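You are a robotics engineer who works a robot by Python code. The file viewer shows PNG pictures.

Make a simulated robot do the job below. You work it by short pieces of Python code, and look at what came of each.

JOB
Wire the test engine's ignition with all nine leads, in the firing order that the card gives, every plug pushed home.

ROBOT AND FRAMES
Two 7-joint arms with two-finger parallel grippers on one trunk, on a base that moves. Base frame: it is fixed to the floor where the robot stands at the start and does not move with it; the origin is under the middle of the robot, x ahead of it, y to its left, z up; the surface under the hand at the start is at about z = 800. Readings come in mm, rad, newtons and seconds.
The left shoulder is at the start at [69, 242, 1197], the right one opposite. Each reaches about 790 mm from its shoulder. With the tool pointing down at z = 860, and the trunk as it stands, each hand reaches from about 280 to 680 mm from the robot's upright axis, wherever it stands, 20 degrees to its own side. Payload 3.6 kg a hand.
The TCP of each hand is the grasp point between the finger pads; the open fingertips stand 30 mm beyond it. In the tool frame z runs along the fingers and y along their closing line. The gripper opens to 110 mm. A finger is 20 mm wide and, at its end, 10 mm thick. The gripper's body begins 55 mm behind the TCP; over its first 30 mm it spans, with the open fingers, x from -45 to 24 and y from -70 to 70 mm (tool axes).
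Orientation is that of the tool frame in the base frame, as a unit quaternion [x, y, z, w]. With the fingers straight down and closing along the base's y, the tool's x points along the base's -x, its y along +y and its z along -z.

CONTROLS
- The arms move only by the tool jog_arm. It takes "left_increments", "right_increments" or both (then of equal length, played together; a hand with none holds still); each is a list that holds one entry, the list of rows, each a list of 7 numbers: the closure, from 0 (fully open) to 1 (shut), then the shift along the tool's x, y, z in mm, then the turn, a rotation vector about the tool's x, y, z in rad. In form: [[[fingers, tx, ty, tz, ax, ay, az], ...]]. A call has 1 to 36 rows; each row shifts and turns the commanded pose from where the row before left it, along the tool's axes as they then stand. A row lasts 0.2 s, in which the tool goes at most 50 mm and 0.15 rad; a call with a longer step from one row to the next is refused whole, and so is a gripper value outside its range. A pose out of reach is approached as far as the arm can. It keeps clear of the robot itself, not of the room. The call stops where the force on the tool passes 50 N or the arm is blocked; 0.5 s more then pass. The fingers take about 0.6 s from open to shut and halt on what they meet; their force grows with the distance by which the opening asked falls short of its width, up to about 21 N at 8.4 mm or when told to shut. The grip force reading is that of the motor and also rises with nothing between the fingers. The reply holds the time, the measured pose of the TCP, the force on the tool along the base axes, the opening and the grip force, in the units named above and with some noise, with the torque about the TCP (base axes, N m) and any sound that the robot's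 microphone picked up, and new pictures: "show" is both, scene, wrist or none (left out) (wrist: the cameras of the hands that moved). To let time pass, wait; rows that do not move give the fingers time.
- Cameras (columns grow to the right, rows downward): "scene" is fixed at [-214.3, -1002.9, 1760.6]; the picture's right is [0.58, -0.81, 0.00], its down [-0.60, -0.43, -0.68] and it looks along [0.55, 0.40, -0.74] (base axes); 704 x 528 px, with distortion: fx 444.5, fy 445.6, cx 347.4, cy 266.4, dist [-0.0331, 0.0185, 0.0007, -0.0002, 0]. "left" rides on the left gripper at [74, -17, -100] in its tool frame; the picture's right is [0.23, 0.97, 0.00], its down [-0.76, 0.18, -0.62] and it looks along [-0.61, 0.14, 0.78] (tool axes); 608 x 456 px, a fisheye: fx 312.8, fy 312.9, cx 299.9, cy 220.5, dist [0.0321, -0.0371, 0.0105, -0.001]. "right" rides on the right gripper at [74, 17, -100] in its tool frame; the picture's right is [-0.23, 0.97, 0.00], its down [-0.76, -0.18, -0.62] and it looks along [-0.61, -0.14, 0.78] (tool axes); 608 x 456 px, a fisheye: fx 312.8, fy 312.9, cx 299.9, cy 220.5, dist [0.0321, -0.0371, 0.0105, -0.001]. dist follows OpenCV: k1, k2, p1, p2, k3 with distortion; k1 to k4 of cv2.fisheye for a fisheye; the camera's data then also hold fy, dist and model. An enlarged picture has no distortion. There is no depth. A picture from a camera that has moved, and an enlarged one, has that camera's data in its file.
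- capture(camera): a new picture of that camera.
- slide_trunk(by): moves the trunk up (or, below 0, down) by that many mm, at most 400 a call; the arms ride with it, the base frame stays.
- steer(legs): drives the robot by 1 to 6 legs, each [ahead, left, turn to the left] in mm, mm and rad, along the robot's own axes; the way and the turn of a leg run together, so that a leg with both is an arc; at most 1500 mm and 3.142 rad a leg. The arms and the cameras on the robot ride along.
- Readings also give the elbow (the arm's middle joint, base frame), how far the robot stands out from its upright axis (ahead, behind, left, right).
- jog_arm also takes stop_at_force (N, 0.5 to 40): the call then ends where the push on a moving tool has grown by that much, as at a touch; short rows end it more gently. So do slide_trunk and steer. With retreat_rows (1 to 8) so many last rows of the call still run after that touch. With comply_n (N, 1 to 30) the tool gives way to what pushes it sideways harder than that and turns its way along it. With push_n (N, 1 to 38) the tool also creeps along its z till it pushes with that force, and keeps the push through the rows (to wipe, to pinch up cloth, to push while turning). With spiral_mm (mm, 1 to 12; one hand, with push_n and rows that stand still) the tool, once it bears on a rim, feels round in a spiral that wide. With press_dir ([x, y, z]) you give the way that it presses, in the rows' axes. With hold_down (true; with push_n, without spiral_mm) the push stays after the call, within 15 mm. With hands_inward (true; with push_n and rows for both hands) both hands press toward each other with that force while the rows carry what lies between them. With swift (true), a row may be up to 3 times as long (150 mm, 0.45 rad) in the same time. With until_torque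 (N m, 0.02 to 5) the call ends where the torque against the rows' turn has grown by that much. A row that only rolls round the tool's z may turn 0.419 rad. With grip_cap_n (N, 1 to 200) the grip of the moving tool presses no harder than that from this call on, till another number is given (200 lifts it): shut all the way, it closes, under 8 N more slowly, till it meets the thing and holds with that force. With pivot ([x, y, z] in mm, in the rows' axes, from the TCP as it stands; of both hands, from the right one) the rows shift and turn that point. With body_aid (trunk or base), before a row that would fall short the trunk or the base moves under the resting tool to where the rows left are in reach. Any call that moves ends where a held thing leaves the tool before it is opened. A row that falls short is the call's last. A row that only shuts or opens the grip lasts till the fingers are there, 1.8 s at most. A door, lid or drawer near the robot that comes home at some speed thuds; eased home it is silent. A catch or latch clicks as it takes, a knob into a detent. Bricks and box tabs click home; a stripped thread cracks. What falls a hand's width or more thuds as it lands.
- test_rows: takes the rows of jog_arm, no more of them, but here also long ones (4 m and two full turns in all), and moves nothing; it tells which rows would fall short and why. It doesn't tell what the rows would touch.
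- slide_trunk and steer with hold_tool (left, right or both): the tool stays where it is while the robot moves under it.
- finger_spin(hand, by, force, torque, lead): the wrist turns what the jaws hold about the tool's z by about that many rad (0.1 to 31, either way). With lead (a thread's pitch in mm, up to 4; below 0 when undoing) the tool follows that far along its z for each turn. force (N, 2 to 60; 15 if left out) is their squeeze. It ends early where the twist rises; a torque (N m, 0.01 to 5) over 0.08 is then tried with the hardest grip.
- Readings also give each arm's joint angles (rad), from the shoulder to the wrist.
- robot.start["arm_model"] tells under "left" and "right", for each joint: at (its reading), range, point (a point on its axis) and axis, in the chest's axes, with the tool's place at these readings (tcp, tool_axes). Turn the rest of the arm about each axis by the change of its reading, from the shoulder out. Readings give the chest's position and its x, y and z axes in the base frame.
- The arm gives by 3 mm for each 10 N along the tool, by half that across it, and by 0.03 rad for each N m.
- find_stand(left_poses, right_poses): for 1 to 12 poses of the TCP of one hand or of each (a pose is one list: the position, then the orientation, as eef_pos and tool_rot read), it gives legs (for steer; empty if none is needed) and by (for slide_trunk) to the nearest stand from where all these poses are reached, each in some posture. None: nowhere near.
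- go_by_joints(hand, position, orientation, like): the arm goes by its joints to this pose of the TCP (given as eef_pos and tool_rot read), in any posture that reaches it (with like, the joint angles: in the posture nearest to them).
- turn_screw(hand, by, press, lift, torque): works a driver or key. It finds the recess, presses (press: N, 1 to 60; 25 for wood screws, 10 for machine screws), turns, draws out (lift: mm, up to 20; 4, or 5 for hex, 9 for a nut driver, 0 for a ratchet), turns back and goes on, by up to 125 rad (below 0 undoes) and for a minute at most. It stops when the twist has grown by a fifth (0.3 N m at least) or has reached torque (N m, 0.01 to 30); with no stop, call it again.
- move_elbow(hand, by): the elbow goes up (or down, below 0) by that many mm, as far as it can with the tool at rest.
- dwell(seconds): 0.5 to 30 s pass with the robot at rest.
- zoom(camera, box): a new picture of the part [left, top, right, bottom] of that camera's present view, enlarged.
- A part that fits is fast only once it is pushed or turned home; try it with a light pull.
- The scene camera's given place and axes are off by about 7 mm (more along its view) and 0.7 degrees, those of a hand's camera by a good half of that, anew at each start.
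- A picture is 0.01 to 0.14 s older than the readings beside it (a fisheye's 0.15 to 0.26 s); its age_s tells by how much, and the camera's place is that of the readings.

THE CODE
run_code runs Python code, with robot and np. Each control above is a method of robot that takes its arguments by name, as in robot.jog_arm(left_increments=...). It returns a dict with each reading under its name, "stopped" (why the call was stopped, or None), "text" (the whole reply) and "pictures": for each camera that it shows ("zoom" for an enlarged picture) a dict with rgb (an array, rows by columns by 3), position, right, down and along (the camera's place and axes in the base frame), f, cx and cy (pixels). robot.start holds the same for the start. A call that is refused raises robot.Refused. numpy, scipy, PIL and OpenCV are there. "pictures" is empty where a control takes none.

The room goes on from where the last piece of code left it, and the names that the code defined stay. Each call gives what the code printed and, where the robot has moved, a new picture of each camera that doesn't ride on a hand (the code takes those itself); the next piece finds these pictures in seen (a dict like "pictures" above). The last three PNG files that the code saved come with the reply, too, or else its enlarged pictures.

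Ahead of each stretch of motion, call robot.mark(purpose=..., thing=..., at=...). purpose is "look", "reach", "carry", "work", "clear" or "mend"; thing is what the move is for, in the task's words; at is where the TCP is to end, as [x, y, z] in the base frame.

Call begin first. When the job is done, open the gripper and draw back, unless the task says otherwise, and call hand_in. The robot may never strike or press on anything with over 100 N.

Request:
begin()

```text
The code runs in /workdir/runs/start0.
clock: 0.0
left_eef_pos: [344.2, -54.7, 1133.3]
left_tool_rot: [-0.001, 1.0, 0.0, 0.0]
left_wrist_force: [-0.3, 0.6, -0.1]
left_moment: [-0.01, 0.01, 0.01]
left_opening: 110.0
left_finger_force: 0.0
left_joint angles: [2.173, 0.07, -1.606, 1.778, -1.669, 1.782, -2.014]
left_elbow: [349.1, 233.1, 1337.6]
right_eef_pos: [310.6, -335.1, 1184.9]
right_tool_rot: [0.0, 1.0, -0.001, -0.001]
right_wrist_force: [-0.1, 0.8, 0.5]
right_moment: [0.0, -0.03, 0.0]
right_opening: 110.0
right_finger_force: 0.1
right_joint angles: [0.335, 2.375, 0.079, 2.238, 2.861, -1.583, 0.977]
right_elbow: [54.2, -456.4, 1424.6]
trunk travel left (down, up): [-313.0, 450.0]
robot x, y, heading: [-1.0, -0.6, -0.0]
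stands out: [424.0, 270.0, 304.0, 534.0]
chest position: [49.6, 0.5, 1199.3]
chest axes: [[0.9906, 0.0, -0.1364], [0.0, 1.0, 0.0002], [0.1364, -0.0002, 0.9906]]
at 0 s; pictures: scene
```

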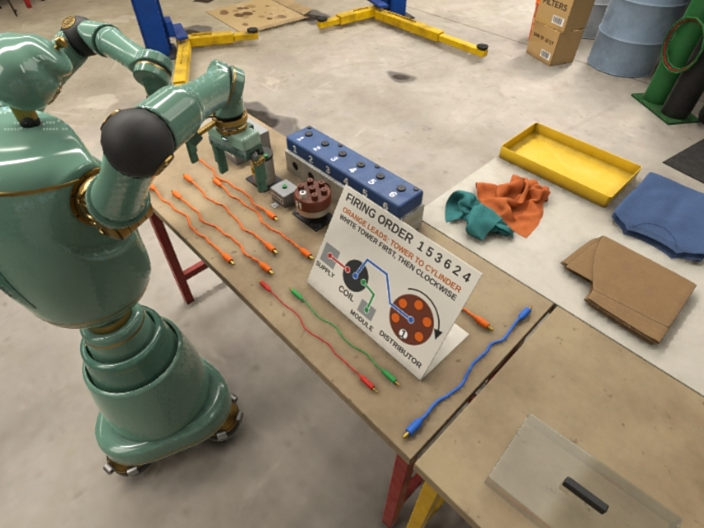

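```python
import numpy as np, cv2
from PIL import Image
def save(p,name):
    Image.fromarray(np.asarray(p['rgb']).astype(np.uint8)).save(name)
print(robot.start.keys())
print(robot.start['arm_model'])
print(robot.start['pictures']['scene'].keys())
r=robot.zoom(camera='scene',box=[300,170,490,390]); save(r['pictures']['zoom'],'card.png')
print(r['text'])
r=robot.capture(camera='left'); L0=r['pictures']['left']; save(L0,'l0.png')
r=robot.capture(camera='right'); R0=r['pictures']['right']; save(R0,'r0.png')
print({k:v for k,v in L0.items() if k!='rgb'})
print({k:v for k,v in R0.items() if k!='rgb'})
```

```text
dict_keys(['stopped', 'text', 'clock', 'left_eef_pos', 'left_tool_rot', 'left_wrist_force', 'left_moment', 'left_opening', 'left_finger_force', 'left_joint angles', 'left_elbow', 'right_eef_pos', 'right_tool_rot', 'right_wrist_force', 'right_moment', 'right_opening', 'right_finger_force', 'right_joint angles', 'right_elbow', 'trunk travel left (down, up)', 'robot x, y, heading', 'stands out', 'chest position', 'chest axes', 'pictures', 'arm_model'])
{'left': {'at': [2.17311, 0.06946, -1.60588, 1.77884, -1.66888, 1.7825, -2.01463], 'range': [[-1.15192, 2.96706], [-0.40143, 2.56563], [-2.56563, 2.56563], [0.03491, 2.51327], [-2.86234, 2.86234], [-2.86234, 2.86234], [-3.00197, 3.00197]], 'point': [[19.5, 173.9, 0.2], [19.5, 241.9, 0.2], [96.4, 248.4, 53.1], [278.1, 234.5, 176.9], [293.3, 139.3, 183.3], [274.8, -54.6, 162.5], [282.3, -54.6, 108.0]], 'axis': [[0.0, -1.0, 0.0002], [-0.567, 0.0002, 0.8238], [-0.8218, -0.0694, -0.5656], [0.5646, 0.0348, -0.8246], [0.0944, 0.9898, 0.1064], [0.706, 0.3732, 0.6019], [-0.1362, 0.0, 0.9907]], 'slides': [False, False, False, False, False, False, False], 'tcp': [300.7, -54.6, -25.7], 'tool_axes': [[-0.9907, -0.0018, -0.1362], [-0.0018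, 1.0, -0.0002], [0.1362, 0.0, -0.9907]]}, 'right': {'at': [0.33458, 2.37522, 0.07941, 2.23838, 2.8599, -1.58284, 0.97773], 'range': [[-1.15192, 2.96706], [-0.40143, 2.56563], [-2.56563, 2.56563], [0.03491, 2.51327], [-2.86234, 2.86234], [-2.86234, 2.86234], [-3.00197, 3.00197]], 'point': [[19.5, -173.5, 0.2], [19.5, -241.5, 0.3], [-2.7, -306.4, 63.9], [-27.5, -456.2, 223.6], [64.1, -427.3, 234.7], [234.8, -334.5, 210.6], [242.3, -334.4, 156.1]], 'axis': [[0.0, -1.0, 0.0002], [-0.9444, 0.0, -0.3287], [-0.2369, -0.6934, 0.6805], [-0.3022, 0.7183, 0.6267], [0.8718, 0.4742, -0.1231], [0.7802, -0.4828, -0.3977], [0.1364, 0.0005, -0.9907]], 'slides': [False, False, False, False, False, False, False], 'tcp': [260.7, -334.4, 22.4], 'tool_axes': [[-0.9907, -0.0013, -0.1364], [-0.0013, 1.0, 0.0003], [0.1364, 0.0005, -0.9907]]}}
dict_keys(['position', 'right', 'down', 'along', 'f', 'cx', 'cy', 'fy', 'dist', 'model', 'age_s', 'rgb'])
2.38 times; it has an f, cx and cy of its own
{'position': array([ 269. ,  -72. , 1231.5]), 'right': array([-0.2281,  0.9736,  0.002 ]), 'down': array([0.7606, 0.177 , 0.6247]), 'along': array([ 0.6078,  0.144 , -0.7809]), 'f': 312.8, 'cx': 299.9, 'cy': 220.5, 'fy': 312.9, 'dist': array([ 0.0321, -0.0371,  0.0105, -0.001 ]), 'model': 'fisheye', 'age_s': 0.183}
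{'position': array([ 237.2, -317.7, 1284.5]), 'right': array([0.2268, 0.9739, 0.0017]), 'down': array([ 0.7618, -0.1785,  0.6227]), 'along': array([ 0.6068, -0.14  , -0.7825]), 'f': 312.8, 'cx': 299.9, 'cy': 220.5, 'fy': 312.9, 'dist': array([ 0.0321, -0.0371,  0.0105, -0.001 ]), 'model': 'fisheye', 'age_s': 0.165}
at 0 s; pictures: card.png, l0.png, r0.png
```

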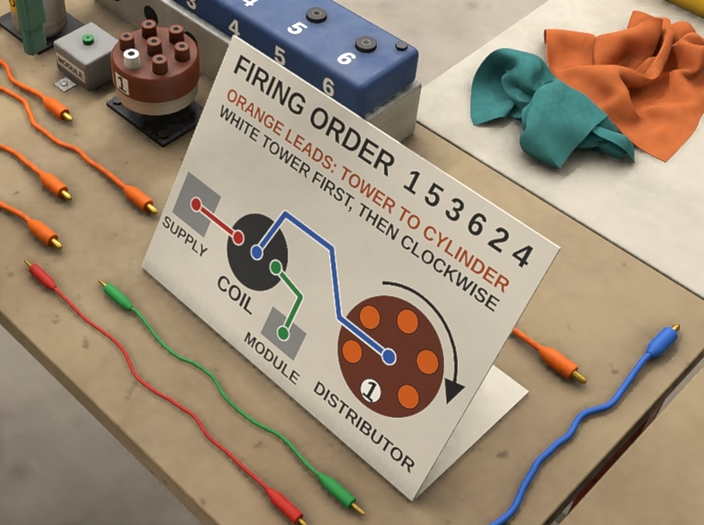

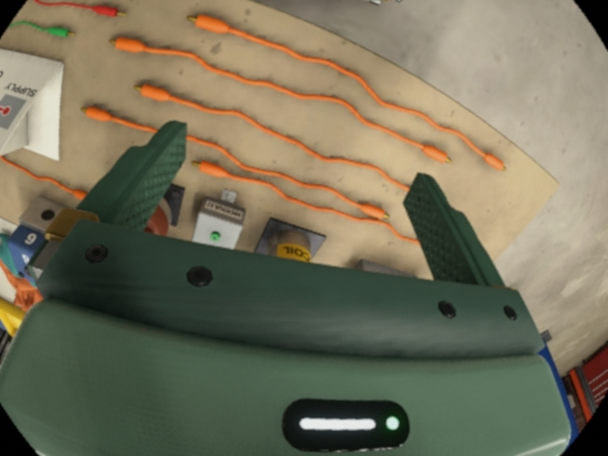

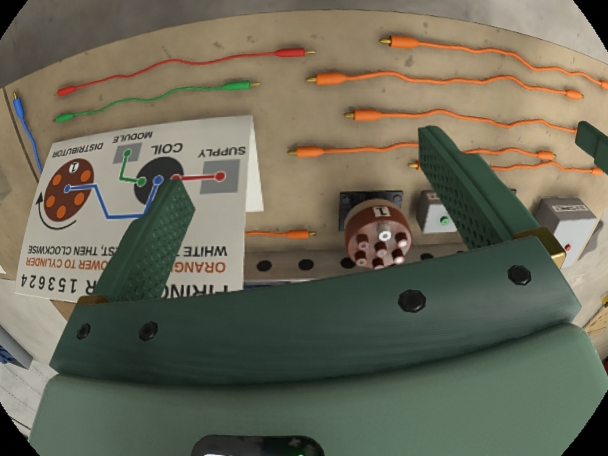

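```python
S0=robot.capture(camera='scene')['pictures']['scene']
print({k:v for k,v in S0.items() if k!='rgb'})
r=robot.zoom(camera='scene',box=[230,110,370,235]); Z1=r['pictures']['zoom']; save(Z1,'z1.png'); print({k:v for k,v in Z1.items() if k!='rgb'})
r=robot.zoom(camera='scene',box=[140,145,330,290]); Z2=r['pictures']['zoom']; save(Z2,'z2.png')
r=robot.zoom(camera='scene',box=[245,270,545,450]); Z3=r['pictures']['zoom']; save(Z3,'z3.png')
```

```text
{'position': array([ -214.3, -1002.9,  1760.6]), 'right': array([ 0.5843, -0.8115,  0.    ]), 'down': array([-0.5969, -0.4298, -0.6775]), 'along': array([ 0.5498,  0.3958, -0.7356]), 'f': 444.5, 'cx': 347.4, 'cy': 266.4, 'fy': 445.6, 'dist': array([-0.0331,  0.0185,  0.0007, -0.0002,  0.    ]), 'model': 'radial', 'age_s': 0.106}
{'position': array([ -214.3, -1002.9,  1760.6]), 'right': array([ 0.5843, -0.8115,  0.    ]), 'down': array([-0.5969, -0.4298, -0.6775]), 'along': array([ 0.5498,  0.3958, -0.7356]), 'f': 1855.6, 'cx': 551.1, 'cy': 655.7, 'age_s': 0.106}
at 0 s; pictures: z1.png, z2.png, z3.png
```

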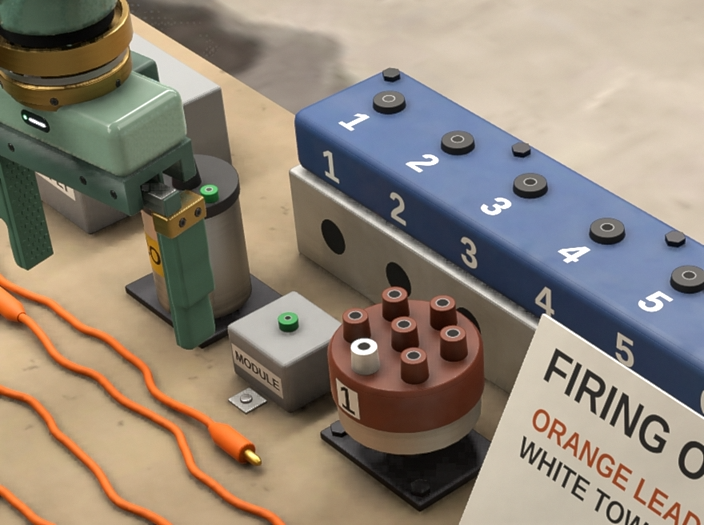

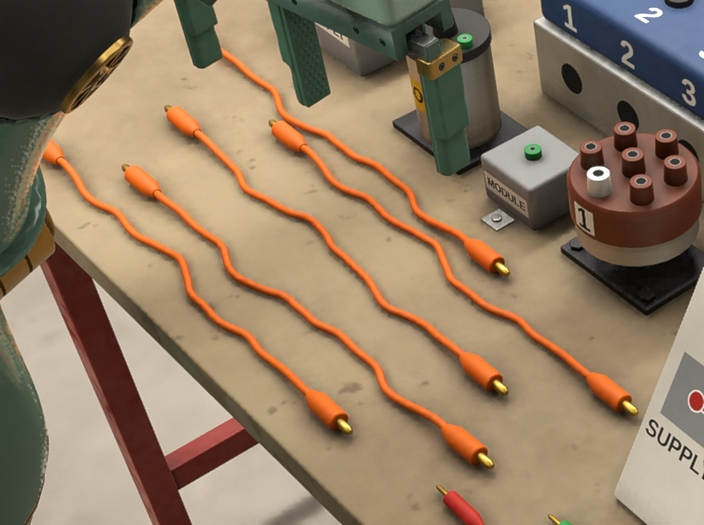

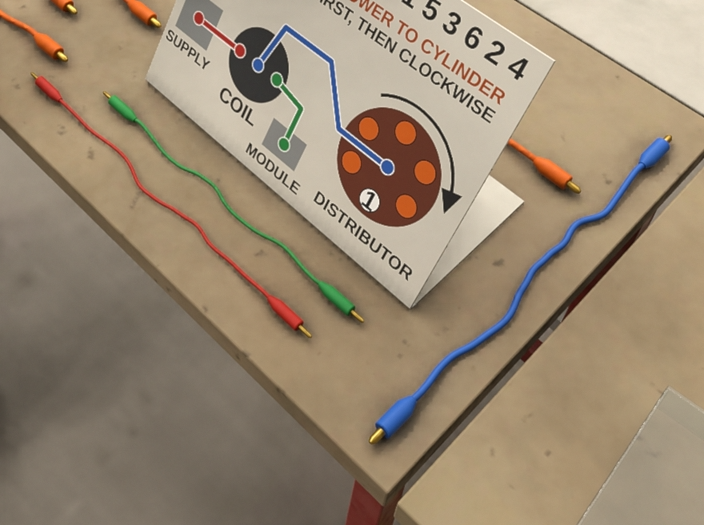

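```python
r=robot.zoom(camera='right',box=[325,160,485,280]); ZR1=r['pictures']['zoom']; save(ZR1,'zr1.png'); print({k:v for k,v in ZR1.items() if k!='rgb'})
r=robot.zoom(camera='right',box=[230,20,450,185]); ZR2=r['pictures']['zoom']; save(ZR2,'zr2.png'); print({k:v for k,v in ZR2.items() if k!='rgb'})
r=robot.zoom(camera='left',box=[140,140,340,290]); ZL1=r['pictures']['zoom']; save(ZL1,'zl1.png'); print({k:v for k,v in ZL1.items() if k!='rgb'})
```

```text
{'position': array([ 237.2, -317.7, 1284.5]), 'right': array([0.2268, 0.9739, 0.0017]), 'down': array([ 0.7618, -0.1785,  0.6227]), 'along': array([ 0.6068, -0.14  , -0.7825]), 'f': 1021.7, 'cx': -82.3, 'cy': 305.7, 'age_s': 0.165}
{'position': array([ 237.2, -317.7, 1284.5]), 'right': array([0.2268, 0.9739, 0.0017]), 'down': array([ 0.7618, -0.1785,  0.6227]), 'along': array([ 0.6068, -0.14  , -0.7825]), 'f': 696.8, 'cx': 182.8, 'cy': 627.4, 'age_s': 0.165}
{'position': array([ 269. ,  -72. , 1231.5]), 'right': array([-0.2281,  0.9736,  0.002 ]), 'down': array([0.7606, 0.177 , 0.6247]), 'along': array([ 0.6078,  0.144 , -0.7809]), 'f': 866.3, 'cx': 494.0, 'cy': 321.6, 'age_s': 0.183}
at 0 s; pictures: zr1.png, zr2.png, zl1.png
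```

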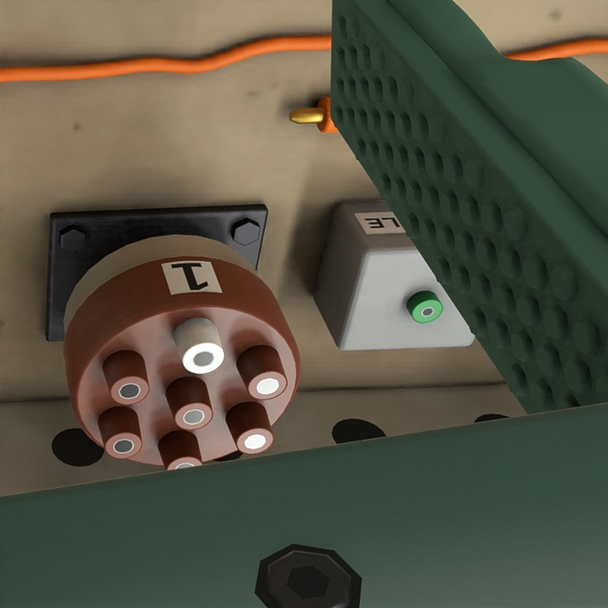

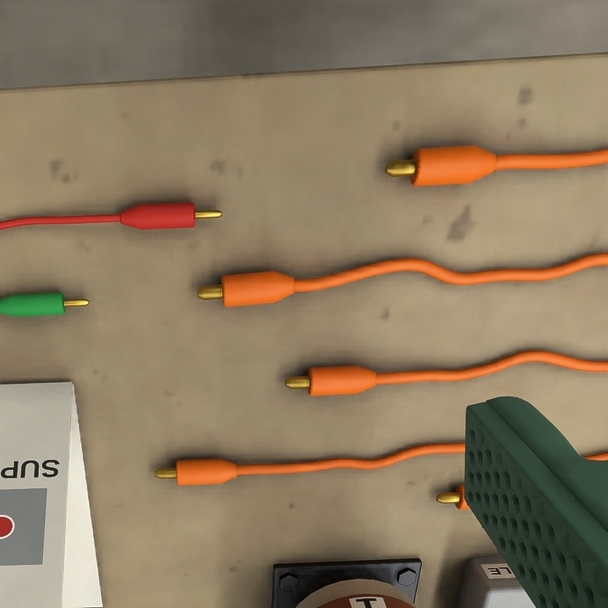

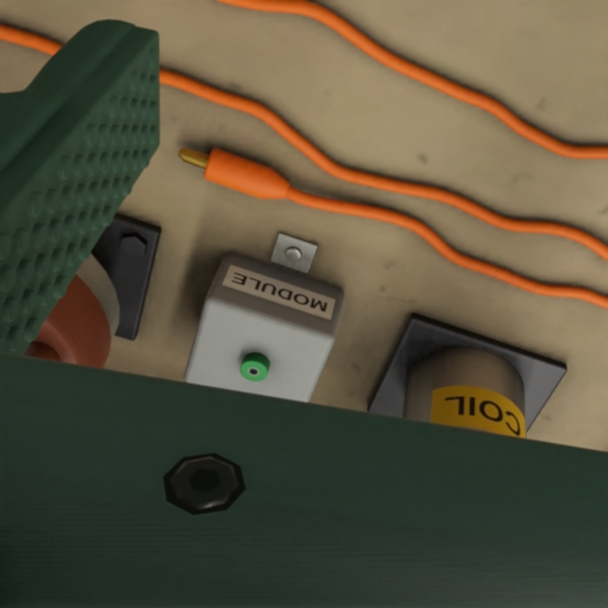

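```python
from scipy.spatial.transform import Rotation as Rot
from scipy.optimize import least_squares
np.set_printoptions(precision=1,suppress=True,linewidth=150)
def camR(p):
    M=np.array([p['right'],p['down'],p['along']],float)
    u,s,vt=np.linalg.svd(M); return u@vt
def proj(p,X):
    X=np.atleast_2d(np.asarray(X,float)); c=(X-np.asarray(p['position']))@camR(p).T
    m=p.get('model'); fy=p.get('fy',p['f'])
    if m=='fisheye':
        r=np.hypot(c[:,0],c[:,1]); th=np.arctan2(r,c[:,2]); k=p['dist']
        td=th*(1+k[0]*th**2+k[1]*th**4+k[2]*th**6+k[3]*th**8); s=td/np.maximum(r,1e-9)
        x,y=c[:,0]*s,c[:,1]*s
    else:
        x,y=c[:,0]/c[:,2],c[:,1]/c[:,2]
        if m=='radial':
            k1,k2,p1,p2,k3=p['dist']; r2=x*x+y*y; f=1+k1*r2+k2*r2**2+k3*r2**3
            x,y=x*f+2*p1*x*y+p2*(r2+2*x*x), y*f+p1*(r2+2*y*y)+2*p2*x*y
    return np.stack([p['f']*x+p['cx'],fy*y+p['cy']],1)
def ray(p,uv):
    m=p.get('model'); fy=p.get('fy',p['f']); K=np.array([[p['f'],0,p['cx']],[0,fy,p['cy']],[0,0,1.]])
    a=np.array([[uv]],float)
    if m=='fisheye':
        x,y=(uv[0]-p['cx'])/p['f'],(uv[1]-p['cy'])/fy; td=np.hypot(x,y); k=p['dist']; th=td
        for i in range(30): th=td/(1+k[0]*th**2+k[1]*th**4+k[2]*th**6+k[3]*th**8)
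        d=np.array([x/max(td,1e-9)*np.sin(th),y/max(td,1e-9)*np.sin(th),np.cos(th)])
    elif m=='radial':
        x,y=cv2.undistortPoints(a,K,np.array(p['dist'],float))[0,0]; d=np.array([x,y,1])
    else: d=np.array([(uv[0]-p['cx'])/p['f'],(uv[1]-p['cy'])/fy,1])
    d=camR(p).T@d; return np.asarray(p['position'],float), d/np.linalg.norm(d)
def onz(p,uv,z):
    o,d=ray(p,uv); return o+d*(z-o[2])/d[2]
def tri(*obs):
    A=np.zeros((3,3));b=np.zeros(3);rs=[]
    for p,uv in obs:
        o,d=ray(p,uv);M=np.eye(3)-np.outer(d,d);A+=M;b+=M@o;rs.append((o,M))
    X=np.linalg.solve(A,b); return X,np.array([np.linalg.norm(M@(X-o)) for o,M in rs])
def topview(p,z,xr,yr,s=1.0,grid=50):
    # up = +x, left = +y
    xs=np.arange(xr[1],xr[0],-1/s); ys=np.arange(yr[1],yr[0],-1/s)
    YY,XX=np.meshgrid(ys,xs); P=np.stack([XX.ravel(),YY.ravel(),np.full(XX.size,z)],1)
    uv=proj(p,P).astype(np.float32)
    im=cv2.remap(np.asarray(p['rgb']).astype(np.uint8),uv[:,0].reshape(XX.shape),uv[:,1].reshape(XX.shape),cv2.INTER_CUBIC)
    if grid:
        ov=im.copy()
        for x in range(int(np.ceil(xr[0]/grid))*grid,int(xr[1]),grid):
            v=int((xr[1]-x)*s); cv2.line(ov,(0,v),(im.shape[1],v),(255,255,255),1); cv2.putText(im,str(x),(2,v-2),0,0.4,(0,0,0),1); cv2.putText(ov,str(x),(2,v-2),0,0.4,(0,0,0),1)
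        for y in range(int(np.ceil(yr[0]/grid))*grid,int(yr[1]),grid):
            u=int((yr[1]-y)*s); cv2.line(ov,(u,0),(u,im.shape[0]),(255,255,255),1); cv2.putText(im,str(y),(u+2,12),0,0.4,(0,0,0),1);cv2.putText(ov,str(y),(u+2,12),0,0.4,(0,0,0),1)
        im=cv2.addWeighted(im,0.7,ov,0.3,0)
    return im
print('module',tri((Z1,(288,318)),(ZR1,(427,311)),(ZL1,(254,371))), tri((ZR1,(427,311)),(ZL1,(254,371))))
print('pin',tri((Z1,(260,462)),(ZR1,(291,117)),(ZL1,(180,154))), tri((ZR1,(291,117)),(ZL1,(180,154))))
for n,a,b in [('white',(364,346),(203,359)),('c',(404,325),(193,416)),('t2',(355,316),(267,386)),('t3',(395,294),(255,441)),('t5',(453,334),(123,446)),('t6',(414,356),(129,390)),('t4',(442,303),(184,468))]:
    print(n,tri((Z1,a),(ZR1,b)))
Image.fromarray(topview(S0,805,(150,800),(-900,400),1.0)).save('ts.png')
Image.fromarray(topview(R0,805,(150,800),(-900,400),1.0)).save('tr.png')
Image.fromarray(topview(L0,805,(150,800),(-900,400),1.0)).save('tl.png')
```

```text
module (array([ 635.7, -129.9,  853.7]), array([2.3, 2.8, 3.6])) (array([ 629.8, -130. ,  858.6]), array([2.6, 2.6]))
pin (array([ 529.5, -186.8,  805.7]), array([3.3, 1.9, 3.6])) (array([ 525.7, -186.1,  809.2]), array([2.1, 2.1]))
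white (array([ 586.9, -257.3,  915.6]), array([0.3, 0.3]))
c (array([ 624.9, -264.4,  914.8]), array([0.2, 0.2]))
t2 (array([ 612.7, -227.4,  914.3]), array([0.3, 0.3]))
t3 (array([ 651.6, -234.1,  913.8]), array([0.2, 0.2]))
t5 (array([ 636.9, -301.2,  916. ]), array([0.5, 0.5]))
t6 (array([ 599.4, -294.1,  915.4]), array([0.2, 0.2]))
t4 (array([ 661.4, -271.6,  915.9]), array([0.2, 0.2]))
at 0 s; pictures: ts.png, tr.png, tl.png
```

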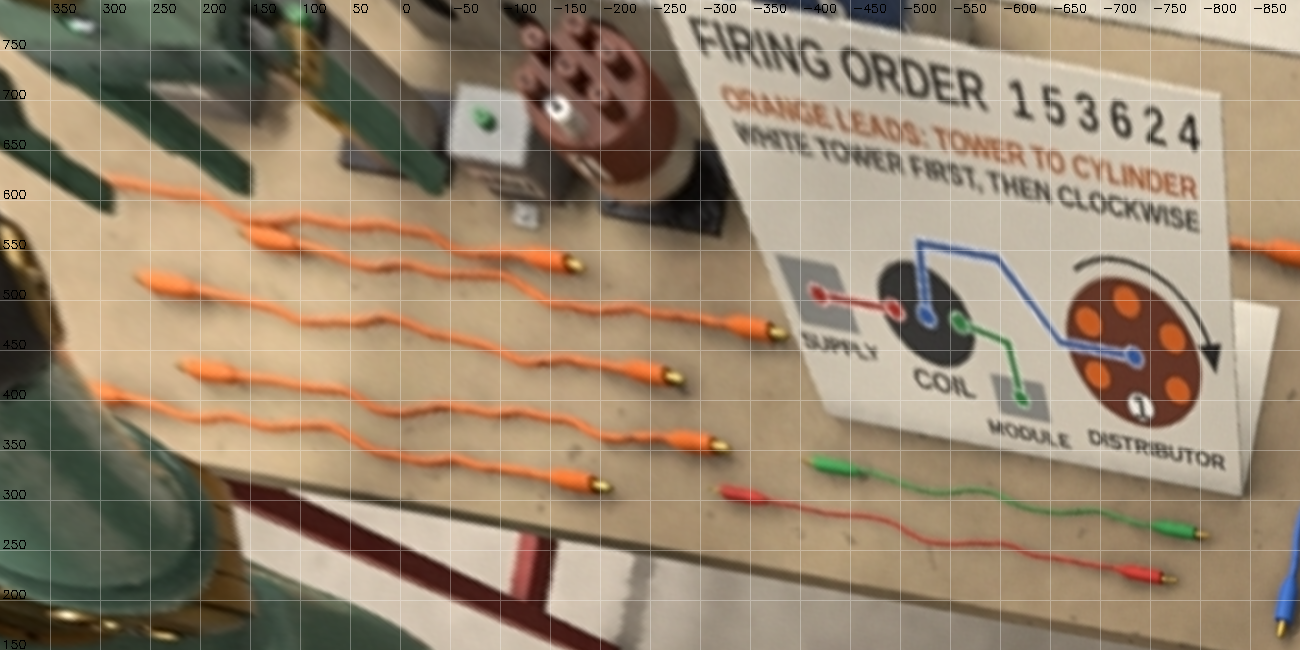

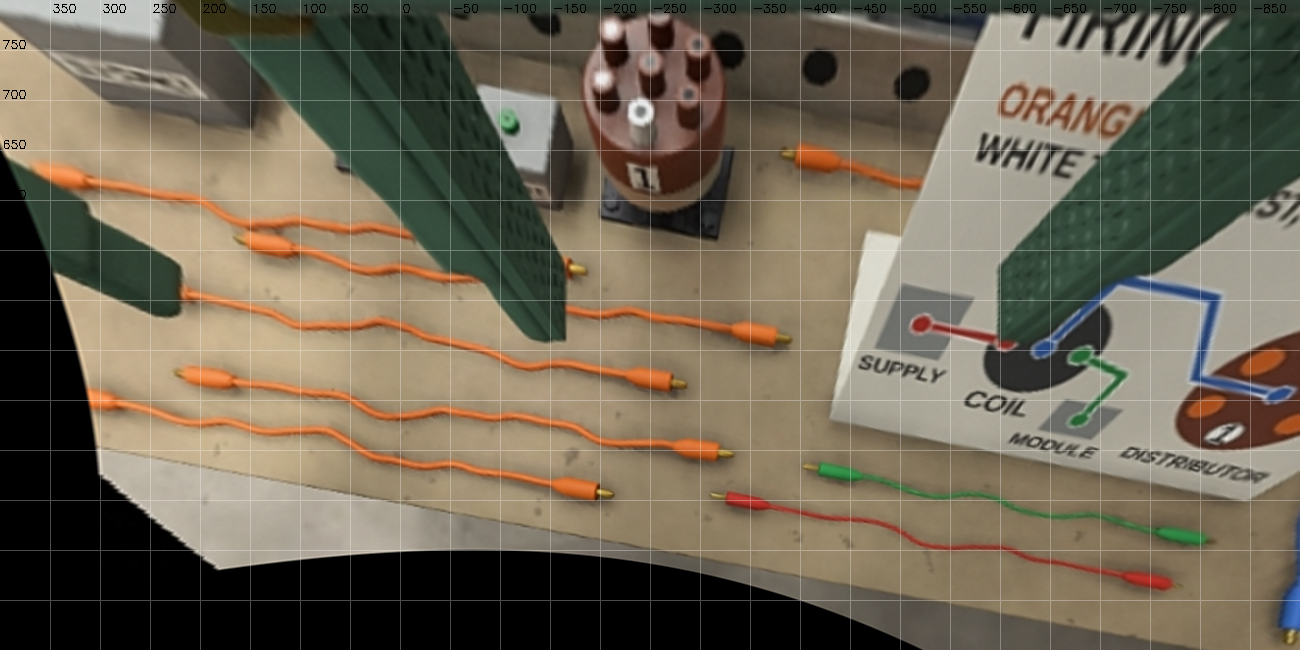

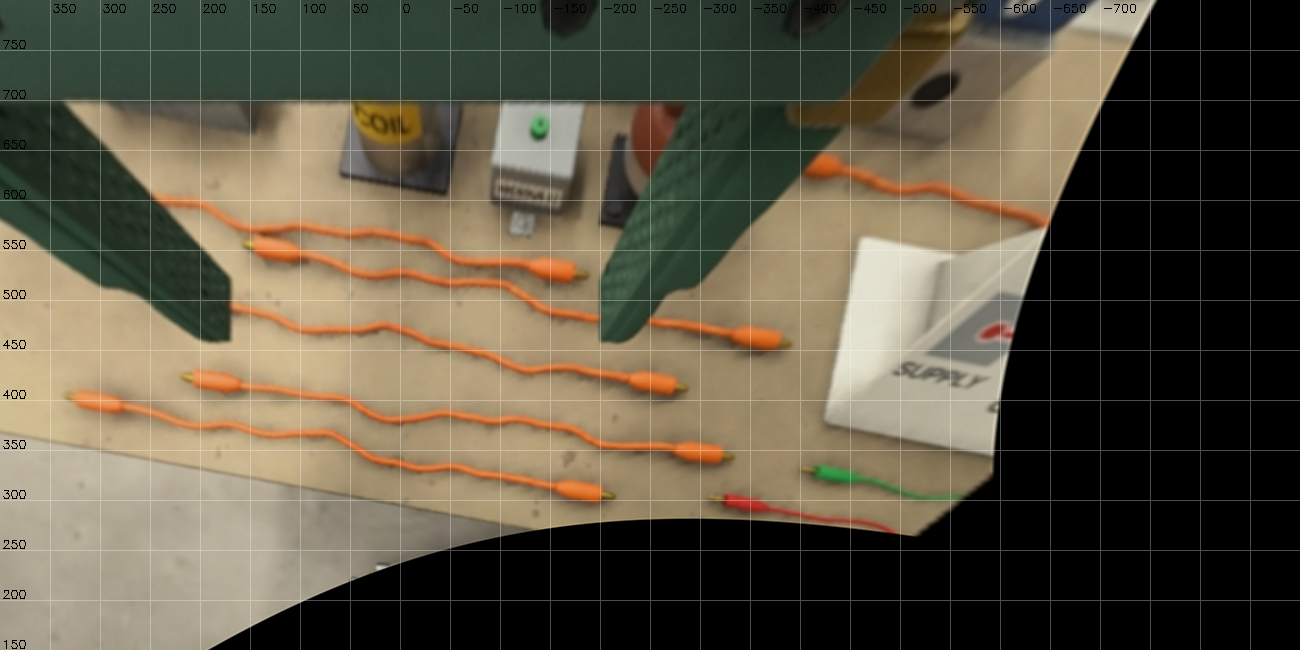

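```python
r=robot.zoom(camera='scene',box=[275,115,435,235]); Z4=r['pictures']['zoom']; save(Z4,'z4.png')
r=robot.zoom(camera='right',box=[490,150,608,280]); ZR3=r['pictures']['zoom']; save(ZR3,'zr3.png')
r=robot.zoom(camera='right',box=[0,60,290,320]); ZR4=r['pictures']['zoom']; save(ZR4,'zr4.png')
```

```text
at 0 s; pictures: z4.png, zr3.png, zr4.png
```

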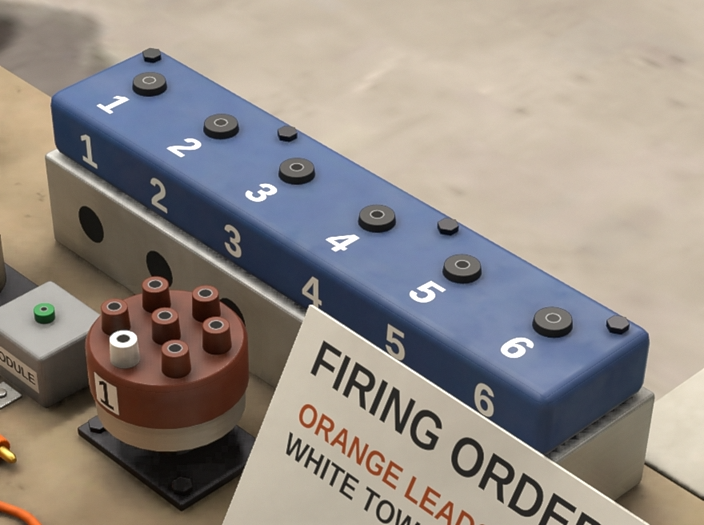

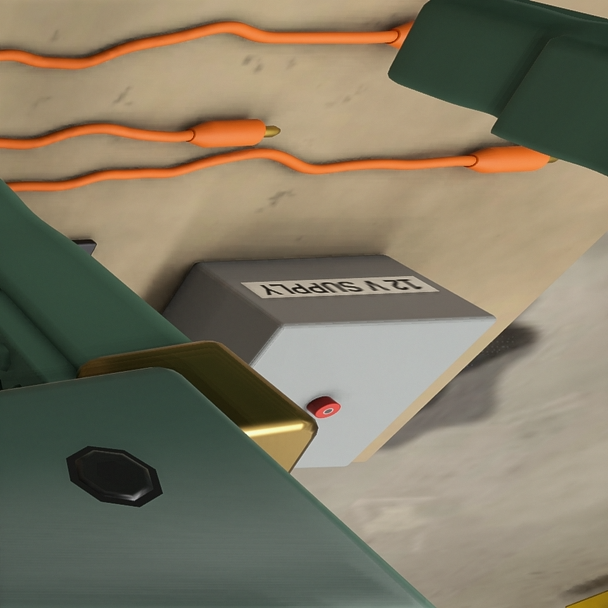

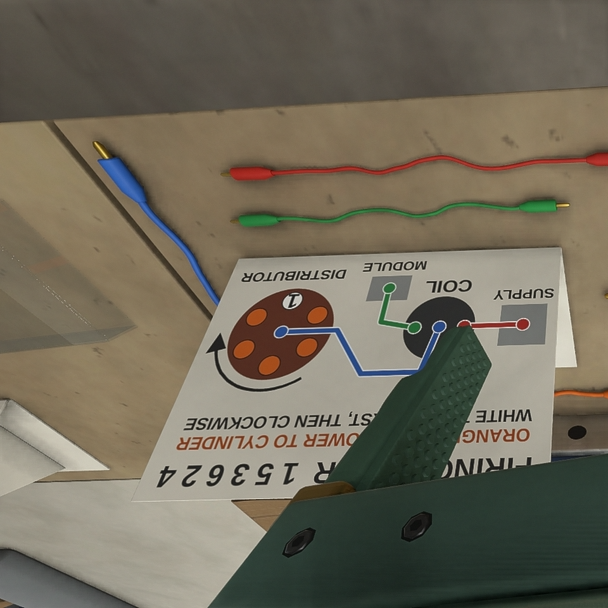

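```python
TH=np.radians(-10.5)
U=np.array([np.cos(TH),np.sin(TH),0]);V=np.array([-np.sin(TH),np.cos(TH),0]);W=np.array([0,0,1.])
RT=np.stack([U,V,W],1)
def tf(X): return np.asarray(X,float)@RT
def bf(X): return np.asarray(X,float)@RT.T
def above(p,uv,xy):
    o,d=ray(p,uv); t=np.dot(np.asarray(xy)[:2]-o[:2],d[:2])/np.dot(d[:2],d[:2]); return o+t*d
c=onz(Z4,(57,243),800); print('eng FL bottom',c,tf(c), above(Z4,(47,158),c), above(Z4,(53,100),c+8*U))
c=onz(Z4,(640,484),800); print('eng BR bottom',c,tf(c), above(Z4,(655,392),c), above(Z4,(648,335),c-8*U-8*V))
for z in (930,940):
  for uv in [(149,80),(221,122),(296,166),(376,214),(461,264),(552,317)]:
    c=onz(Z4,uv,z);print(z,c,tf(c))
c,e=tri((S0,(345.5,184.5)),(ZR4,(549,495)));print('card TL',c,tf(c),e)
c,e=tri((S0,(483,273)),(ZR4,(133,501)));print('card TR',c,tf(c),e)
c,e=tri((S0,(420,381)),(ZR4,(240,258)));print('card BR',c,tf(c),e)
c,e=tri((S0,(307,283)),(ZR4,(561,248)));print('card BL',c,tf(c),e)
print('dist',tf([624.9,-264.4,915]),'module',tf([633,-130,855]))
c=onz(ZR3,(195,265),800);print('supply FR bottom',tf(c),tf(above(ZR3,(283,325),c)))
c=onz(ZR3,(386,256),800);print('supply FL bottom',tf(c),tf(above(ZR3,(495,318),c)))
print('supply socket',tf(onz(ZR3,(328,411),895)))
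print('coil base',tf(onz(ZL1,(414,316),805)),tf(onz(ZL1,(566,367),805)))
for z in (915,925,935):print('coil green',tf(onz(Z1,(209,190),z)))
for n,uv in [('blueA',(376,441)),('blueA cable',(417,394)),('blueB',(670,136)),('blueB cable',(641,166)),('or6',(578,191)),('or6 cable',(532,160)),('redR',(310,335)),('redL',(33,74)),('greenR',(362,320)),('greenL',(105,94)),('cardback',(523,201)),('corner',(388,500))]:
    print(n,tf(onz(Z3,uv,808)))
for uv in [(555,183),(400,70),(300,20)]: print('edge',tf(onz(L0,uv,800)))
print('or6L',tf(onz(R0,(316,233),810)))
```

```text
eng FL bottom [763.7 -27.3 800. ] [755.9 112.3 800. ] [763.8 -27.4 882.4] [774.1 -31.4 931.5]
eng BR bottom [ 786.3 -574.4  800. ] [ 877.8 -421.5  800. ] [ 786.2 -574.4  886.9] [ 771.6 -568.8  943.6]
930 [843.8 -72.6 930. ] [843.   82.4 930. ]
930 [ 828.7 -157.7  930. ] [843.6  -4.  930. ]
930 [ 813.6 -241.7  930. ] [844.  -89.4 930. ]
930 [ 797.2 -327.2  930. ] [ 843.4 -176.4  930. ]
930 [ 781.7 -412.1  930. ] [ 843.8 -262.7  930. ]
930 [ 766.7 -497.3  930. ] [ 844.5 -349.3  930. ]
940 [831.1 -83.8 940. ] [832.5  69.  940. ]
940 [ 816.2 -167.8  940. ] [833.1 -16.3 940. ]
940 [ 801.2 -250.9  940. ] [ 833.5 -100.6  940. ]
940 [ 785.  -335.3  940. ] [ 832.9 -186.6  940. ]
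940 [ 769.8 -419.2  940. ] [ 833.3 -271.9  940. ]
940 [ 754.9 -503.4  940. ] [ 834.  -357.4  940. ]
card TL [ 533.5 -458.9 1067.2] [ 608.2 -354.  1067.2] [1.3 1.3]
card TR [ 449.9 -872.4 1069.4] [ 601.3 -775.8 1069.4] [2.3 2.3]
card BR [ 300.4 -843.1  805.7] [ 449.  -774.3  805.7] [0.9 0.9]
card BL [ 384.8 -429.9  799.6] [ 456.7 -352.6  799.6] [0.2 0.2]
dist [ 662.6 -146.1  915. ] module [646.1 -12.5 855. ]
supply FR bottom [640.8 275.9 800. ] [638.7 277.2 881. ]
supply FL bottom [639.1 425.2 800. ] [639.1 425.2 881.2]
supply socket [715.8 346.6 895. ]
coil base [605.7  68.3 805. ] [605.8 174.9 805. ]
coil green [664.2  96.6 915. ]
coil green [656.   83.3 925. ]
coil green [647.8  70.1 935. ]
blueA [ 324.1 -839.6  808. ]
blueA cable [ 386.4 -836.9  808. ]
blueB [ 837.5 -840.8  808. ]
blueB cable [ 775.8 -840.6  808. ]
or6 [ 695.5 -810.7  808. ]
or6 cable [ 693.8 -750.6  808. ]
redR [ 356.7 -724.4  808. ]
redL [ 361.6 -253.9  808. ]
greenR [ 406.2 -749.3  808. ]
greenL [ 405.1 -339.4  808. ]
cardback [ 640.7 -776.5  808. ]
corner [ 292.  -881.9  808. ]
edge [295.4 555.1 800. ]
edge [294.1 137.5 800. ]
edge [292.5 -14.2 800. ]
or6L [ 701.9 -254.8  810. ]
at 0 s; pictures: none, as the robot has not moved
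```

```python
r=robot.zoom(camera='scene',box=[0,0,330,250]); Z5=r['pictures']['zoom']
r=robot.zoom(camera='scene',box=[0,170,400,490]); Z6=r['pictures']['zoom']
def draw(p,pts,im=None,col=(255,0,0),r=2):
    if im is None: im=np.ascontiguousarray(np.asarray(p['rgb']).astype(np.uint8).copy())
    for uv in proj(p,pts): cv2.circle(im,(int(round(uv[0]*8)),int(round(uv[1]*8))),int(r*8),col,-1,cv2.LINE_AA,3)
    return im
ang=np.linspace(0,2*np.pi,60)
im=draw(Z6,[[0,0,z] for z in range(0,1300,100)],col=(255,255,0))
for z,rr,col in [(800,150,(255,0,0)),(900,150,(0,0,255)),(100,300,(255,0,255))]:
    im=draw(Z6,np.stack([rr*np.cos(ang),rr*np.sin(ang),0*ang+z],1),im,col,1)
Image.fromarray(im).save('z6.png')
im=draw(Z5,[R0['position'],L0['position'],robot.start['left_eef_pos'],robot.start['right_eef_pos'],robot.start['left_elbow'],robot.start['right_elbow']])
Image.fromarray(im).save('z5.png')
def Rins(az,al=45):
    # tool comes from table azimuth az (deg; 0 = from the robot's side, + = from the left), pin straight down
    a=np.radians(az);al=np.radians(al); d=-U*np.cos(a)+V*np.sin(a)
    z=-d*np.sin(al)-W*np.cos(al); x=d*np.cos(al)-W*np.sin(al)
    return np.stack([x,np.cross(z,x),z],1)
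def pose(P,R): return list(map(float,P))+list(map(float,Rot.from_matrix(R).as_quat()))
for azl,azr in [(45,-30),(60,-60),(30,0)]:
    Rl=Rins(azl);Rr=Rins(azr)
    r=robot.find_stand(left_poses=[pose(bf([701,-146,940])-25*Rl[:,2],Rl)],right_poses=[pose(bf([835,-355,960])-25*Rr[:,2],Rr)]);print(r['text'])
```

```text
legs: [[150.0, -75.0, 0.0]]
by: 0.0
legs: [[150.0, -225.0, 0.0]]
by: 0.0
legs: [[150.0, -75.0, 0.0]]
by: 0.0
at 0 s; pictures: scene, z6.png, z5.png
```

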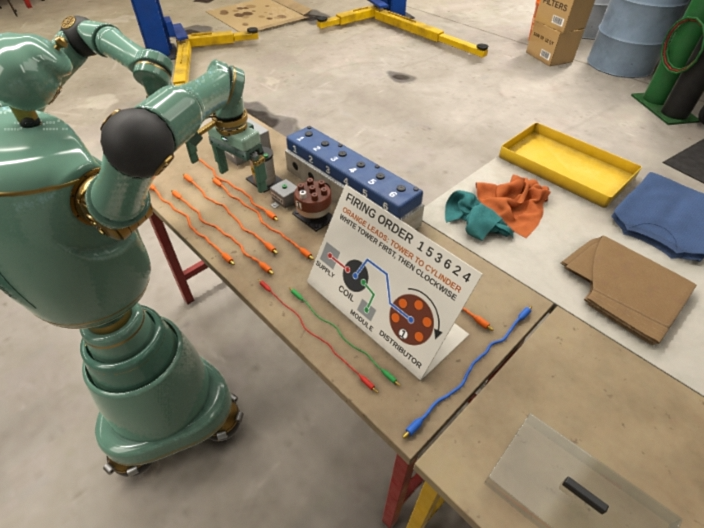

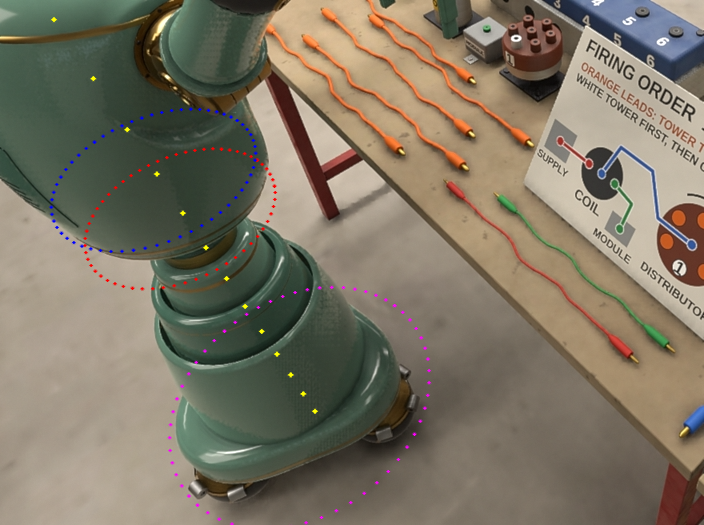

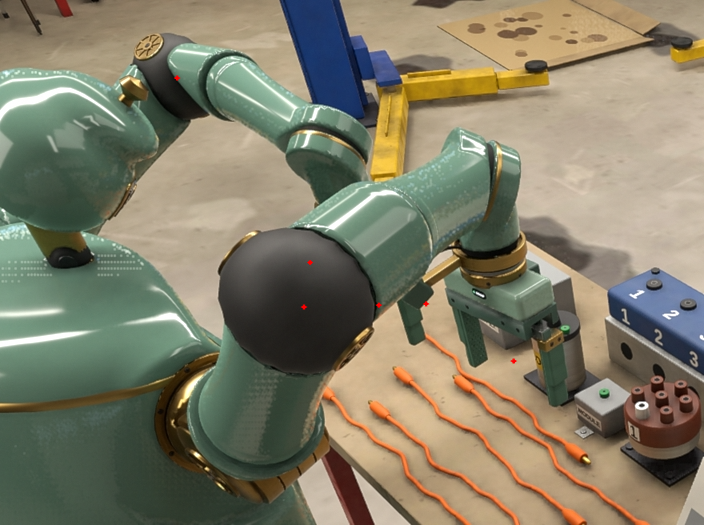

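```python
AM=robot.start['arm_model']
def rod(a,t):
    K=np.array([[0,-a[2],a[1]],[a[2],0,-a[0]],[-a[1],a[0],0]]); return np.eye(3)+np.sin(t)*K+(1-np.cos(t))*K@K
for h in AM:
    m=AM[h]; m['A']=np.array(m['axis'],float); m['A']/=np.linalg.norm(m['A'],axis=1)[:,None]; m['P']=np.array(m['point'],float); m['Rg']=np.array(m['range'])
    u_,s_,vt_=np.linalg.svd(np.array(m['tool_axes']).T); m['TR']=u_@vt_
def fk(h,q):
    m=AM[h];R=np.eye(3);t=np.zeros(3);pts=[];axs=[]
    for i in range(7):
        p=R@m['P'][i]+t;a=R@m['A'][i];pts.append(p);axs.append(a)
        Q=rod(a,q[i]-m['at'][i]);R=Q@R;t=Q@(t-p)+p
    return R@np.array(m['tcp'])+t,R@m['TR'],np.array(pts),np.array(axs)
CH0=np.array(robot.start['chest position']);CA0=np.array(robot.start['chest axes']).T
def chest(u,v,hd=0,dz=0):
    Rz=rod([0,0,1],TH+np.radians(hd)); return bf([u,v,dz])+Rz@(CH0-np.array([-1,-0.6,0])),Rz@CA0
def ik(h,P,R,ch,q0,it=60,qref=None):
    c,A=ch;Pc=A.T@(P-c);Rc=A.T@R;q=np.array(q0,float);Rg=AM[h]['Rg']
    for k in range(it):
        p,r,pts,axs=fk(h,q)
        e=np.r_[(Pc-p)/300,Rot.from_matrix(Rc@r.T).as_rotvec()]
        if np.linalg.norm(e)<1e-4:break
        J=np.r_[np.cross(axs,p-pts).T/300,axs.T]
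        n=np.linalg.norm(e); e2=e*min(1,0.4/n)
        w=np.ones(7)
        for _ in range(2):
            Jw=J*w; dq=w*(Jw.T@np.linalg.solve(Jw@Jw.T+1e-3*np.eye(6),e2))
            bad=(q+dq<Rg[:,0]+0.02)|(q+dq>Rg[:,1]-0.02)
            if not bad.any():break
            w[bad]=0.02
        q=np.clip(q+dq,Rg[:,0]+0.02,Rg[:,1]-0.02)
    p,r,pts,axs=fk(h,q)
    return q,np.linalg.norm(Pc-p),np.linalg.norm(Rot.from_matrix(Rc@r.T).as_rotvec()),pts@A.T+c
def Rpick(pin,tau=45,roll=0):
    pin=np.asarray(pin,float);pin=pin/np.linalg.norm(pin);t=np.radians(tau)
    z=pin*np.sin(t)-W*np.cos(t);x=pin*np.cos(t)+W*np.sin(t)
    return rod(pin,np.radians(roll))@np.stack([x,np.cross(z,x),z],1)
from scipy.spatial.transform import Slerp
def follow(h,poses,chs,q0,n=8):
    q=np.array(q0);out=[]
    for (P0,Ra),(P1,Rb),c0,c1 in zip(poses[:-1],poses[1:],chs[:-1],chs[1:]):
        rv=Rot.from_matrix(Rb@Ra.T).as_rotvec();worst=0
        for s in np.linspace(0,1,n+1)[1:]:
            ch=chest(*(np.array(c0)*(1-s)+np.array(c1)*s))
            q,ep,er,pts=ik(h,P0*(1-s)+P1*s,Rot.from_rotvec(rv*s).as_matrix()@Ra,ch,q);worst=max(worst,ep+300*er)
        out.append((q.copy(),worst,tf(pts[3]),tf(pts[5])))
    return out
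st=robot.start
def getpose(r,h): return np.array(r[h+'_eef_pos'],float),Rot.from_quat(r[h+'_tool_rot']).as_matrix()
def Gp(g,R): return bf(g)-24*R[:,2],R
np.set_printoptions(precision=2)
for h,seq in [('left',[Gp([400,250,810],Rpick(V)),Gp([520,120,1050],Rins(75)),Gp([701,-146,940],Rins(45)),Gp([835,72,960],Rins(45))]),('right',[Gp([400,-220,810],Rpick(-V)),Gp([520,-220,1080],Rins(-60)),Gp([835,-355,960],Rins(-20)),Gp([835,-98,960],Rins(-45))])]:
    for o in follow(h,[getpose(st,h)]+seq,[(0,0,10.5),(0,10,0),(0,10,0),(135,-140,0),(135,-140,0)],st[h+'_joint angles']): print(h,*o)
```

```text
left [ 1.88 -0.   -2.55  2.02 -2.14  1.48 -2.98] 316.4723917043555 [ 381.31  236.47 1227.26] [322.78  83.8  988.4 ]
left [ 2.41  0.64 -2.55  2.1  -1.61  0.08 -2.98] 129.7140550431453 [ 283.9   425.68 1347.04] [ 418.16  235.16 1175.37]
left [ 2.1   0.19 -2.46  1.76 -2.82  0.36 -1.39] 49.90197448523729 [ 499.7   144.12 1294.7 ] [ 593.95  -39.   1091.3 ]
left [ 1.96  0.65 -2.34  1.48 -1.81  0.17 -2.76] 427.0397283454241 [ 463.69  273.81 1241.82] [ 674.59  144.39 1091.62]
right [-1.13  2.55  0.72  2.1   1.86 -1.73  0.53] 182.93372161253006 [ 333.25 -389.72 1255.93] [ 390.76 -179.41 1065.57]
right [-1.11  1.94  1.29  1.91  2.29 -0.97 -0.24] 113.31535939501741 [ 203.41 -511.57 1233.13] [ 444.26 -351.06 1231.26]
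right [-1.13  2.55  0.78  1.44  1.36 -0.37  0.96] 12.320975245092743 [ 468.61 -538.58 1257.38] [ 687.8  -412.72 1116.36]
right [-1.13  2.55  1.03  1.61  1.38 -0.39  0.74] 212.05791052004366 [ 469.31 -534.87 1263.57] [ 660.48 -339.99 1167.39]
at 0 s; pictures: none, as the robot has not moved
```

```python
rng=np.random.default_rng(0)
def margin(h,q):
    Rg=AM[h]['Rg'];return np.min(np.minimum(q-Rg[:,0],Rg[:,1]-q))
def sols(h,P,R,ch,n=60):
    Rg=AM[h]['Rg'];out=[]
    for i in range(n):
        q,ep,er,pts=ik(h,P,R,ch,rng.uniform(Rg[:,0],Rg[:,1]),it=50)
        if ep<1 and er<0.01: out.append((q,tf(pts[3])))
    out.sort(key=lambda o:(np.sign(o[0][5]),o[1][2]));return out
for h in AM:
    m=AM[h];print(h,[round(float(np.degrees(np.arccos(m['A'][i]@m['A'][i+1]))),1) for i in range(6)])
    print(fk(h,np.zeros(7))[2],fk(h,np.zeros(7))[3],fk(h,np.zeros(7))[:2])
for h,(P,R),c in [('left',Gp([400,250,810],Rpick(V)),(0,10,0)),('left',Gp([701,-146,940],Rins(45)),(135,-140,0)),('right',Gp([400,-230,810],Rpick(-V)),(0,10,0)),('right',Gp([835,-355,960],Rins(-20)),(135,-140,0))]:
    print(h,tf(P))
    for q,e in sols(h,P,R,chest(*c),30): print('  ',q,e.round(0),round(margin(h,q),2))
```

```text
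left [90.0, 90.0, 90.0, 90.0, 60.0, 60.0]
[[  19.5   173.9     0.2 ]
 [  19.51  241.9     0.18]
 [  19.54  241.88  -93.39]
 [  48.79  241.79 -311.74]
 [  19.67  241.77 -403.87]
 [  19.71  241.69 -599.76]
 [  19.73  241.67 -654.77]] [[ 0.   -1.    0.  ]
 [ 1.    0.    0.  ]
 [-0.    0.    1.  ]
 [ 0.   -1.    0.  ]
 [-0.    0.    1.  ]
 [-0.   -0.87  0.5 ]
 [-0.    0.    1.  ]] (array([  19.8 ,  241.63, -789.73]), array([[-1., -0.,  0.],
       [-0.,  1., -0.],
       [-0., -0., -1.]]))
right [90.0, 90.0, 90.0, 90.0, 60.0, 60.0]
[[  19.5  -173.5     0.2 ]
 [  19.53 -241.5     0.3 ]
 [  19.5  -241.46  -93.25]
 [  48.74 -241.49 -311.66]
 [  19.62 -241.54 -403.86]
 [  19.7  -241.62 -599.64]
 [  19.77 -241.58 -654.66]] [[ 0.   -1.    0.  ]
 [-1.    0.   -0.  ]
 [ 0.   -0.   -1.  ]
 [-0.   -1.    0.  ]
 [ 0.   -0.   -1.  ]
 [-0.   -0.87 -0.5 ]
 [ 0.   -0.   -1.  ]] (array([  19.8 , -241.68, -789.62]), array([[-1.,  0.,  0.],
       [ 0.,  1., -0.],
       [-0., -0., -1.]]))
left [400.   233.03 826.97]
   [ 0.21 -0.32 -0.2   1.73 -0.23 -2.4  -0.77] [120. 149. 906.] 0.08
   [ 0.21 -0.34 -0.19  1.73 -0.27 -2.36 -0.8 ] [119. 144. 907.] 0.06
   [ 0.27 -0.13 -0.37  1.73  0.94  2.84  0.3 ] [137. 201. 895.] 0.02
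   [ 0.26 -0.16 -0.34  1.73  0.99  2.74  0.37] [134. 192. 896.] 0.12
   [ 1.24  0.45 -1.76  1.73  2.83  2.81  1.71] [ 329.  362. 1059.] 0.04
   [ 1.63  0.27 -2.28  1.73 -2.49  2.03  2.47] [ 374.  314. 1153.] 0.28
   [ 1.79  0.09 -2.53  1.73 -2.12  1.68  2.68] [ 383.  265. 1198.] 0.03
left [ 689.   -134.    956.97]
   [ 0.56 -0.32 -0.18  1.76  0.78 -1.89  0.1 ] [351.   1. 939.] 0.09
   [ 0.55 -0.34 -0.16  1.76  0.77 -1.89  0.08] [349.  -6. 941.] 0.06
   [ 0.85  0.26 -0.78  1.76  1.07 -1.51  0.58] [421. 164. 978.] 0.66
   [ 1.47  0.5  -1.61  1.76  1.1  -0.94  0.96] [ 485.  226. 1128.] 0.75
   [ 1.49  0.5  -1.64  1.76  1.1  -0.92  0.98] [ 486.  226. 1134.] 0.75
   [ 1.56  0.49 -1.72  1.76  1.09 -0.86  1.02] [ 490.  224. 1151.] 0.75
   [ 1.75  0.44 -1.96  1.76  1.03 -0.69  1.17] [ 498.  213. 1198.] 0.6
   [ 1.77  0.44 -1.99  1.76  1.01 -0.67  1.19] [ 499.  210. 1204.] 0.57
   [ 1.8   0.42 -2.04  1.76  1.   -0.64  1.23] [ 500.  207. 1212.] 0.53
   [ 1.99  0.3  -2.29  1.76  0.8  -0.46  1.54] [ 503.  176. 1263.] 0.28
   [ 0.57 -0.26 -0.22  1.76  2.77  1.87  2.1 ] [356.  16. 936.] 0.09
   [ 0.55 -0.36 -0.14  1.76  2.68  1.9   1.98] [347. -11. 942.] 0.04
   [ 0.95  0.34 -0.92  1.76 -2.84  1.41  2.98] [ 435.  186. 1001.] 0.02
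   [ 1.36  0.49 -1.47  1.76 -2.58  1.03 -2.8 ] [ 477.  226. 1101.] 0.2
   [ 1.69  0.46 -1.89  1.76 -2.48  0.75 -2.41] [ 496.  218. 1183.] 0.38
   [ 2.11  0.18 -2.47  1.76 -2.84  0.35 -1.35] [ 499.  142. 1297.] 0.02
right [ 400.   -213.03  826.97]
   [ 0.26 -0.15 -0.35  1.73  0.26 -2.76 -0.38] [ 134. -173.  896.] 0.1
   [ 0.2  -0.36 -0.16  1.73 -0.33 -2.31 -0.86] [ 117. -115.  910.] 0.04
   [ 1.23  0.46 -1.75  1.73  2.19 -2.83  1.08] [ 327. -342. 1058.] 0.03
   [ 1.75  0.14 -2.48  1.74  2.03 -1.76  0.58] [ 382. -258. 1188.] 0.09
   [ 0.26 -0.14 -0.36  1.73  0.97  2.8   0.33] [ 136. -177.  895.] 0.06
   [ 0.24 -0.22 -0.29  1.73  1.05  2.6   0.45] [ 128. -156.  898.] 0.19
   [ 0.22 -0.26 -0.25  1.73  1.08  2.51  0.5 ] [ 125. -144.  901.] 0.14
   [ 0.21 -0.34 -0.18  1.73  1.11  2.36  0.57] [ 119. -123.  907.] 0.07
   [ 1.24  0.45 -1.76  1.73  2.83  2.81  1.71] [ 329. -341. 1060.] 0.03
   [ 1.24  0.45 -1.77  1.73  2.84  2.8   1.72] [ 329. -341. 1060.] 0.02
   [ 1.55  0.33 -2.17  1.73 -2.66  2.18  2.36] [ 366. -310. 1133.] 0.21
   [ 1.61  0.29 -2.25  1.73 -2.53  2.07  2.44] [ 372. -298. 1147.] 0.31
right [ 819.05 -360.8   976.97]
   [ 0.86  0.03  0.05  1.4   0.79 -1.67  0.16] [ 434. -391.  983.] 0.43
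   [ 0.87 -0.02  0.1   1.4   0.75 -1.69  0.11] [ 434. -379.  984.] 0.39
   [ 0.92 -0.24  0.4   1.4   0.52 -1.73 -0.12] [ 441. -319. 1000.] 0.17
   [ 0.92  0.37 -0.4   1.4   1.03 -1.47  0.42] [ 433. -482. 1008.] 0.77
   [ 0.96 -0.31  0.51  1.4   0.44 -1.72 -0.21] [ 443. -299. 1011.] 0.09
   [ 0.94  0.41 -0.46  1.4   1.06 -1.43  0.44] [ 434. -491. 1014.] 0.81
   [ 1.44  0.72 -1.42  1.4   1.29 -0.91  0.71] [ 451. -564. 1134.] 1.11
   [ 1.54  0.72 -1.58  1.4   1.31 -0.83  0.75] [ 454. -565. 1154.] 0.99
   [ 1.56  0.72 -1.61  1.4   1.32 -0.81  0.75] [ 455. -565. 1158.] 0.95
   [ 2.07  0.48 -2.54  1.4   1.37 -0.23  1.02] [ 479. -511. 1276.] 0.03
   [ 2.07 -0.36  2.54  1.4  -0.87 -0.84 -1.58] [ 492. -286. 1281.] 0.02
   [ 0.87 -0.04  0.14  1.4   2.83  1.7   2.2 ] [ 435. -372.  984.] 0.03
   [ 0.98 -0.34  0.56  1.4   2.49  1.72  1.85] [ 445. -292. 1016.] 0.06
   [ 1.53  0.72 -1.56  1.4  -2.27  0.83 -2.84] [ 454. -565. 1152.] 0.17
   [ 1.68  0.71 -1.8   1.4  -2.16  0.71 -2.72] [ 459. -562. 1182.] 0.29
   [ 2.08  0.48 -2.55  1.4  -1.89  0.23 -2.23] [ 479. -510. 1276.] 0.02
   [ 2.07 -0.36  2.54  1.4   1.83  0.85  1.13] [ 492. -285. 1280.] 0.03
   [ 2.07 -0.36  2.54  1.4   1.83  0.85  1.12] [ 492. -286. 1281.] 0.03
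at 0 s; pictures: none, as the robot has not moved
```

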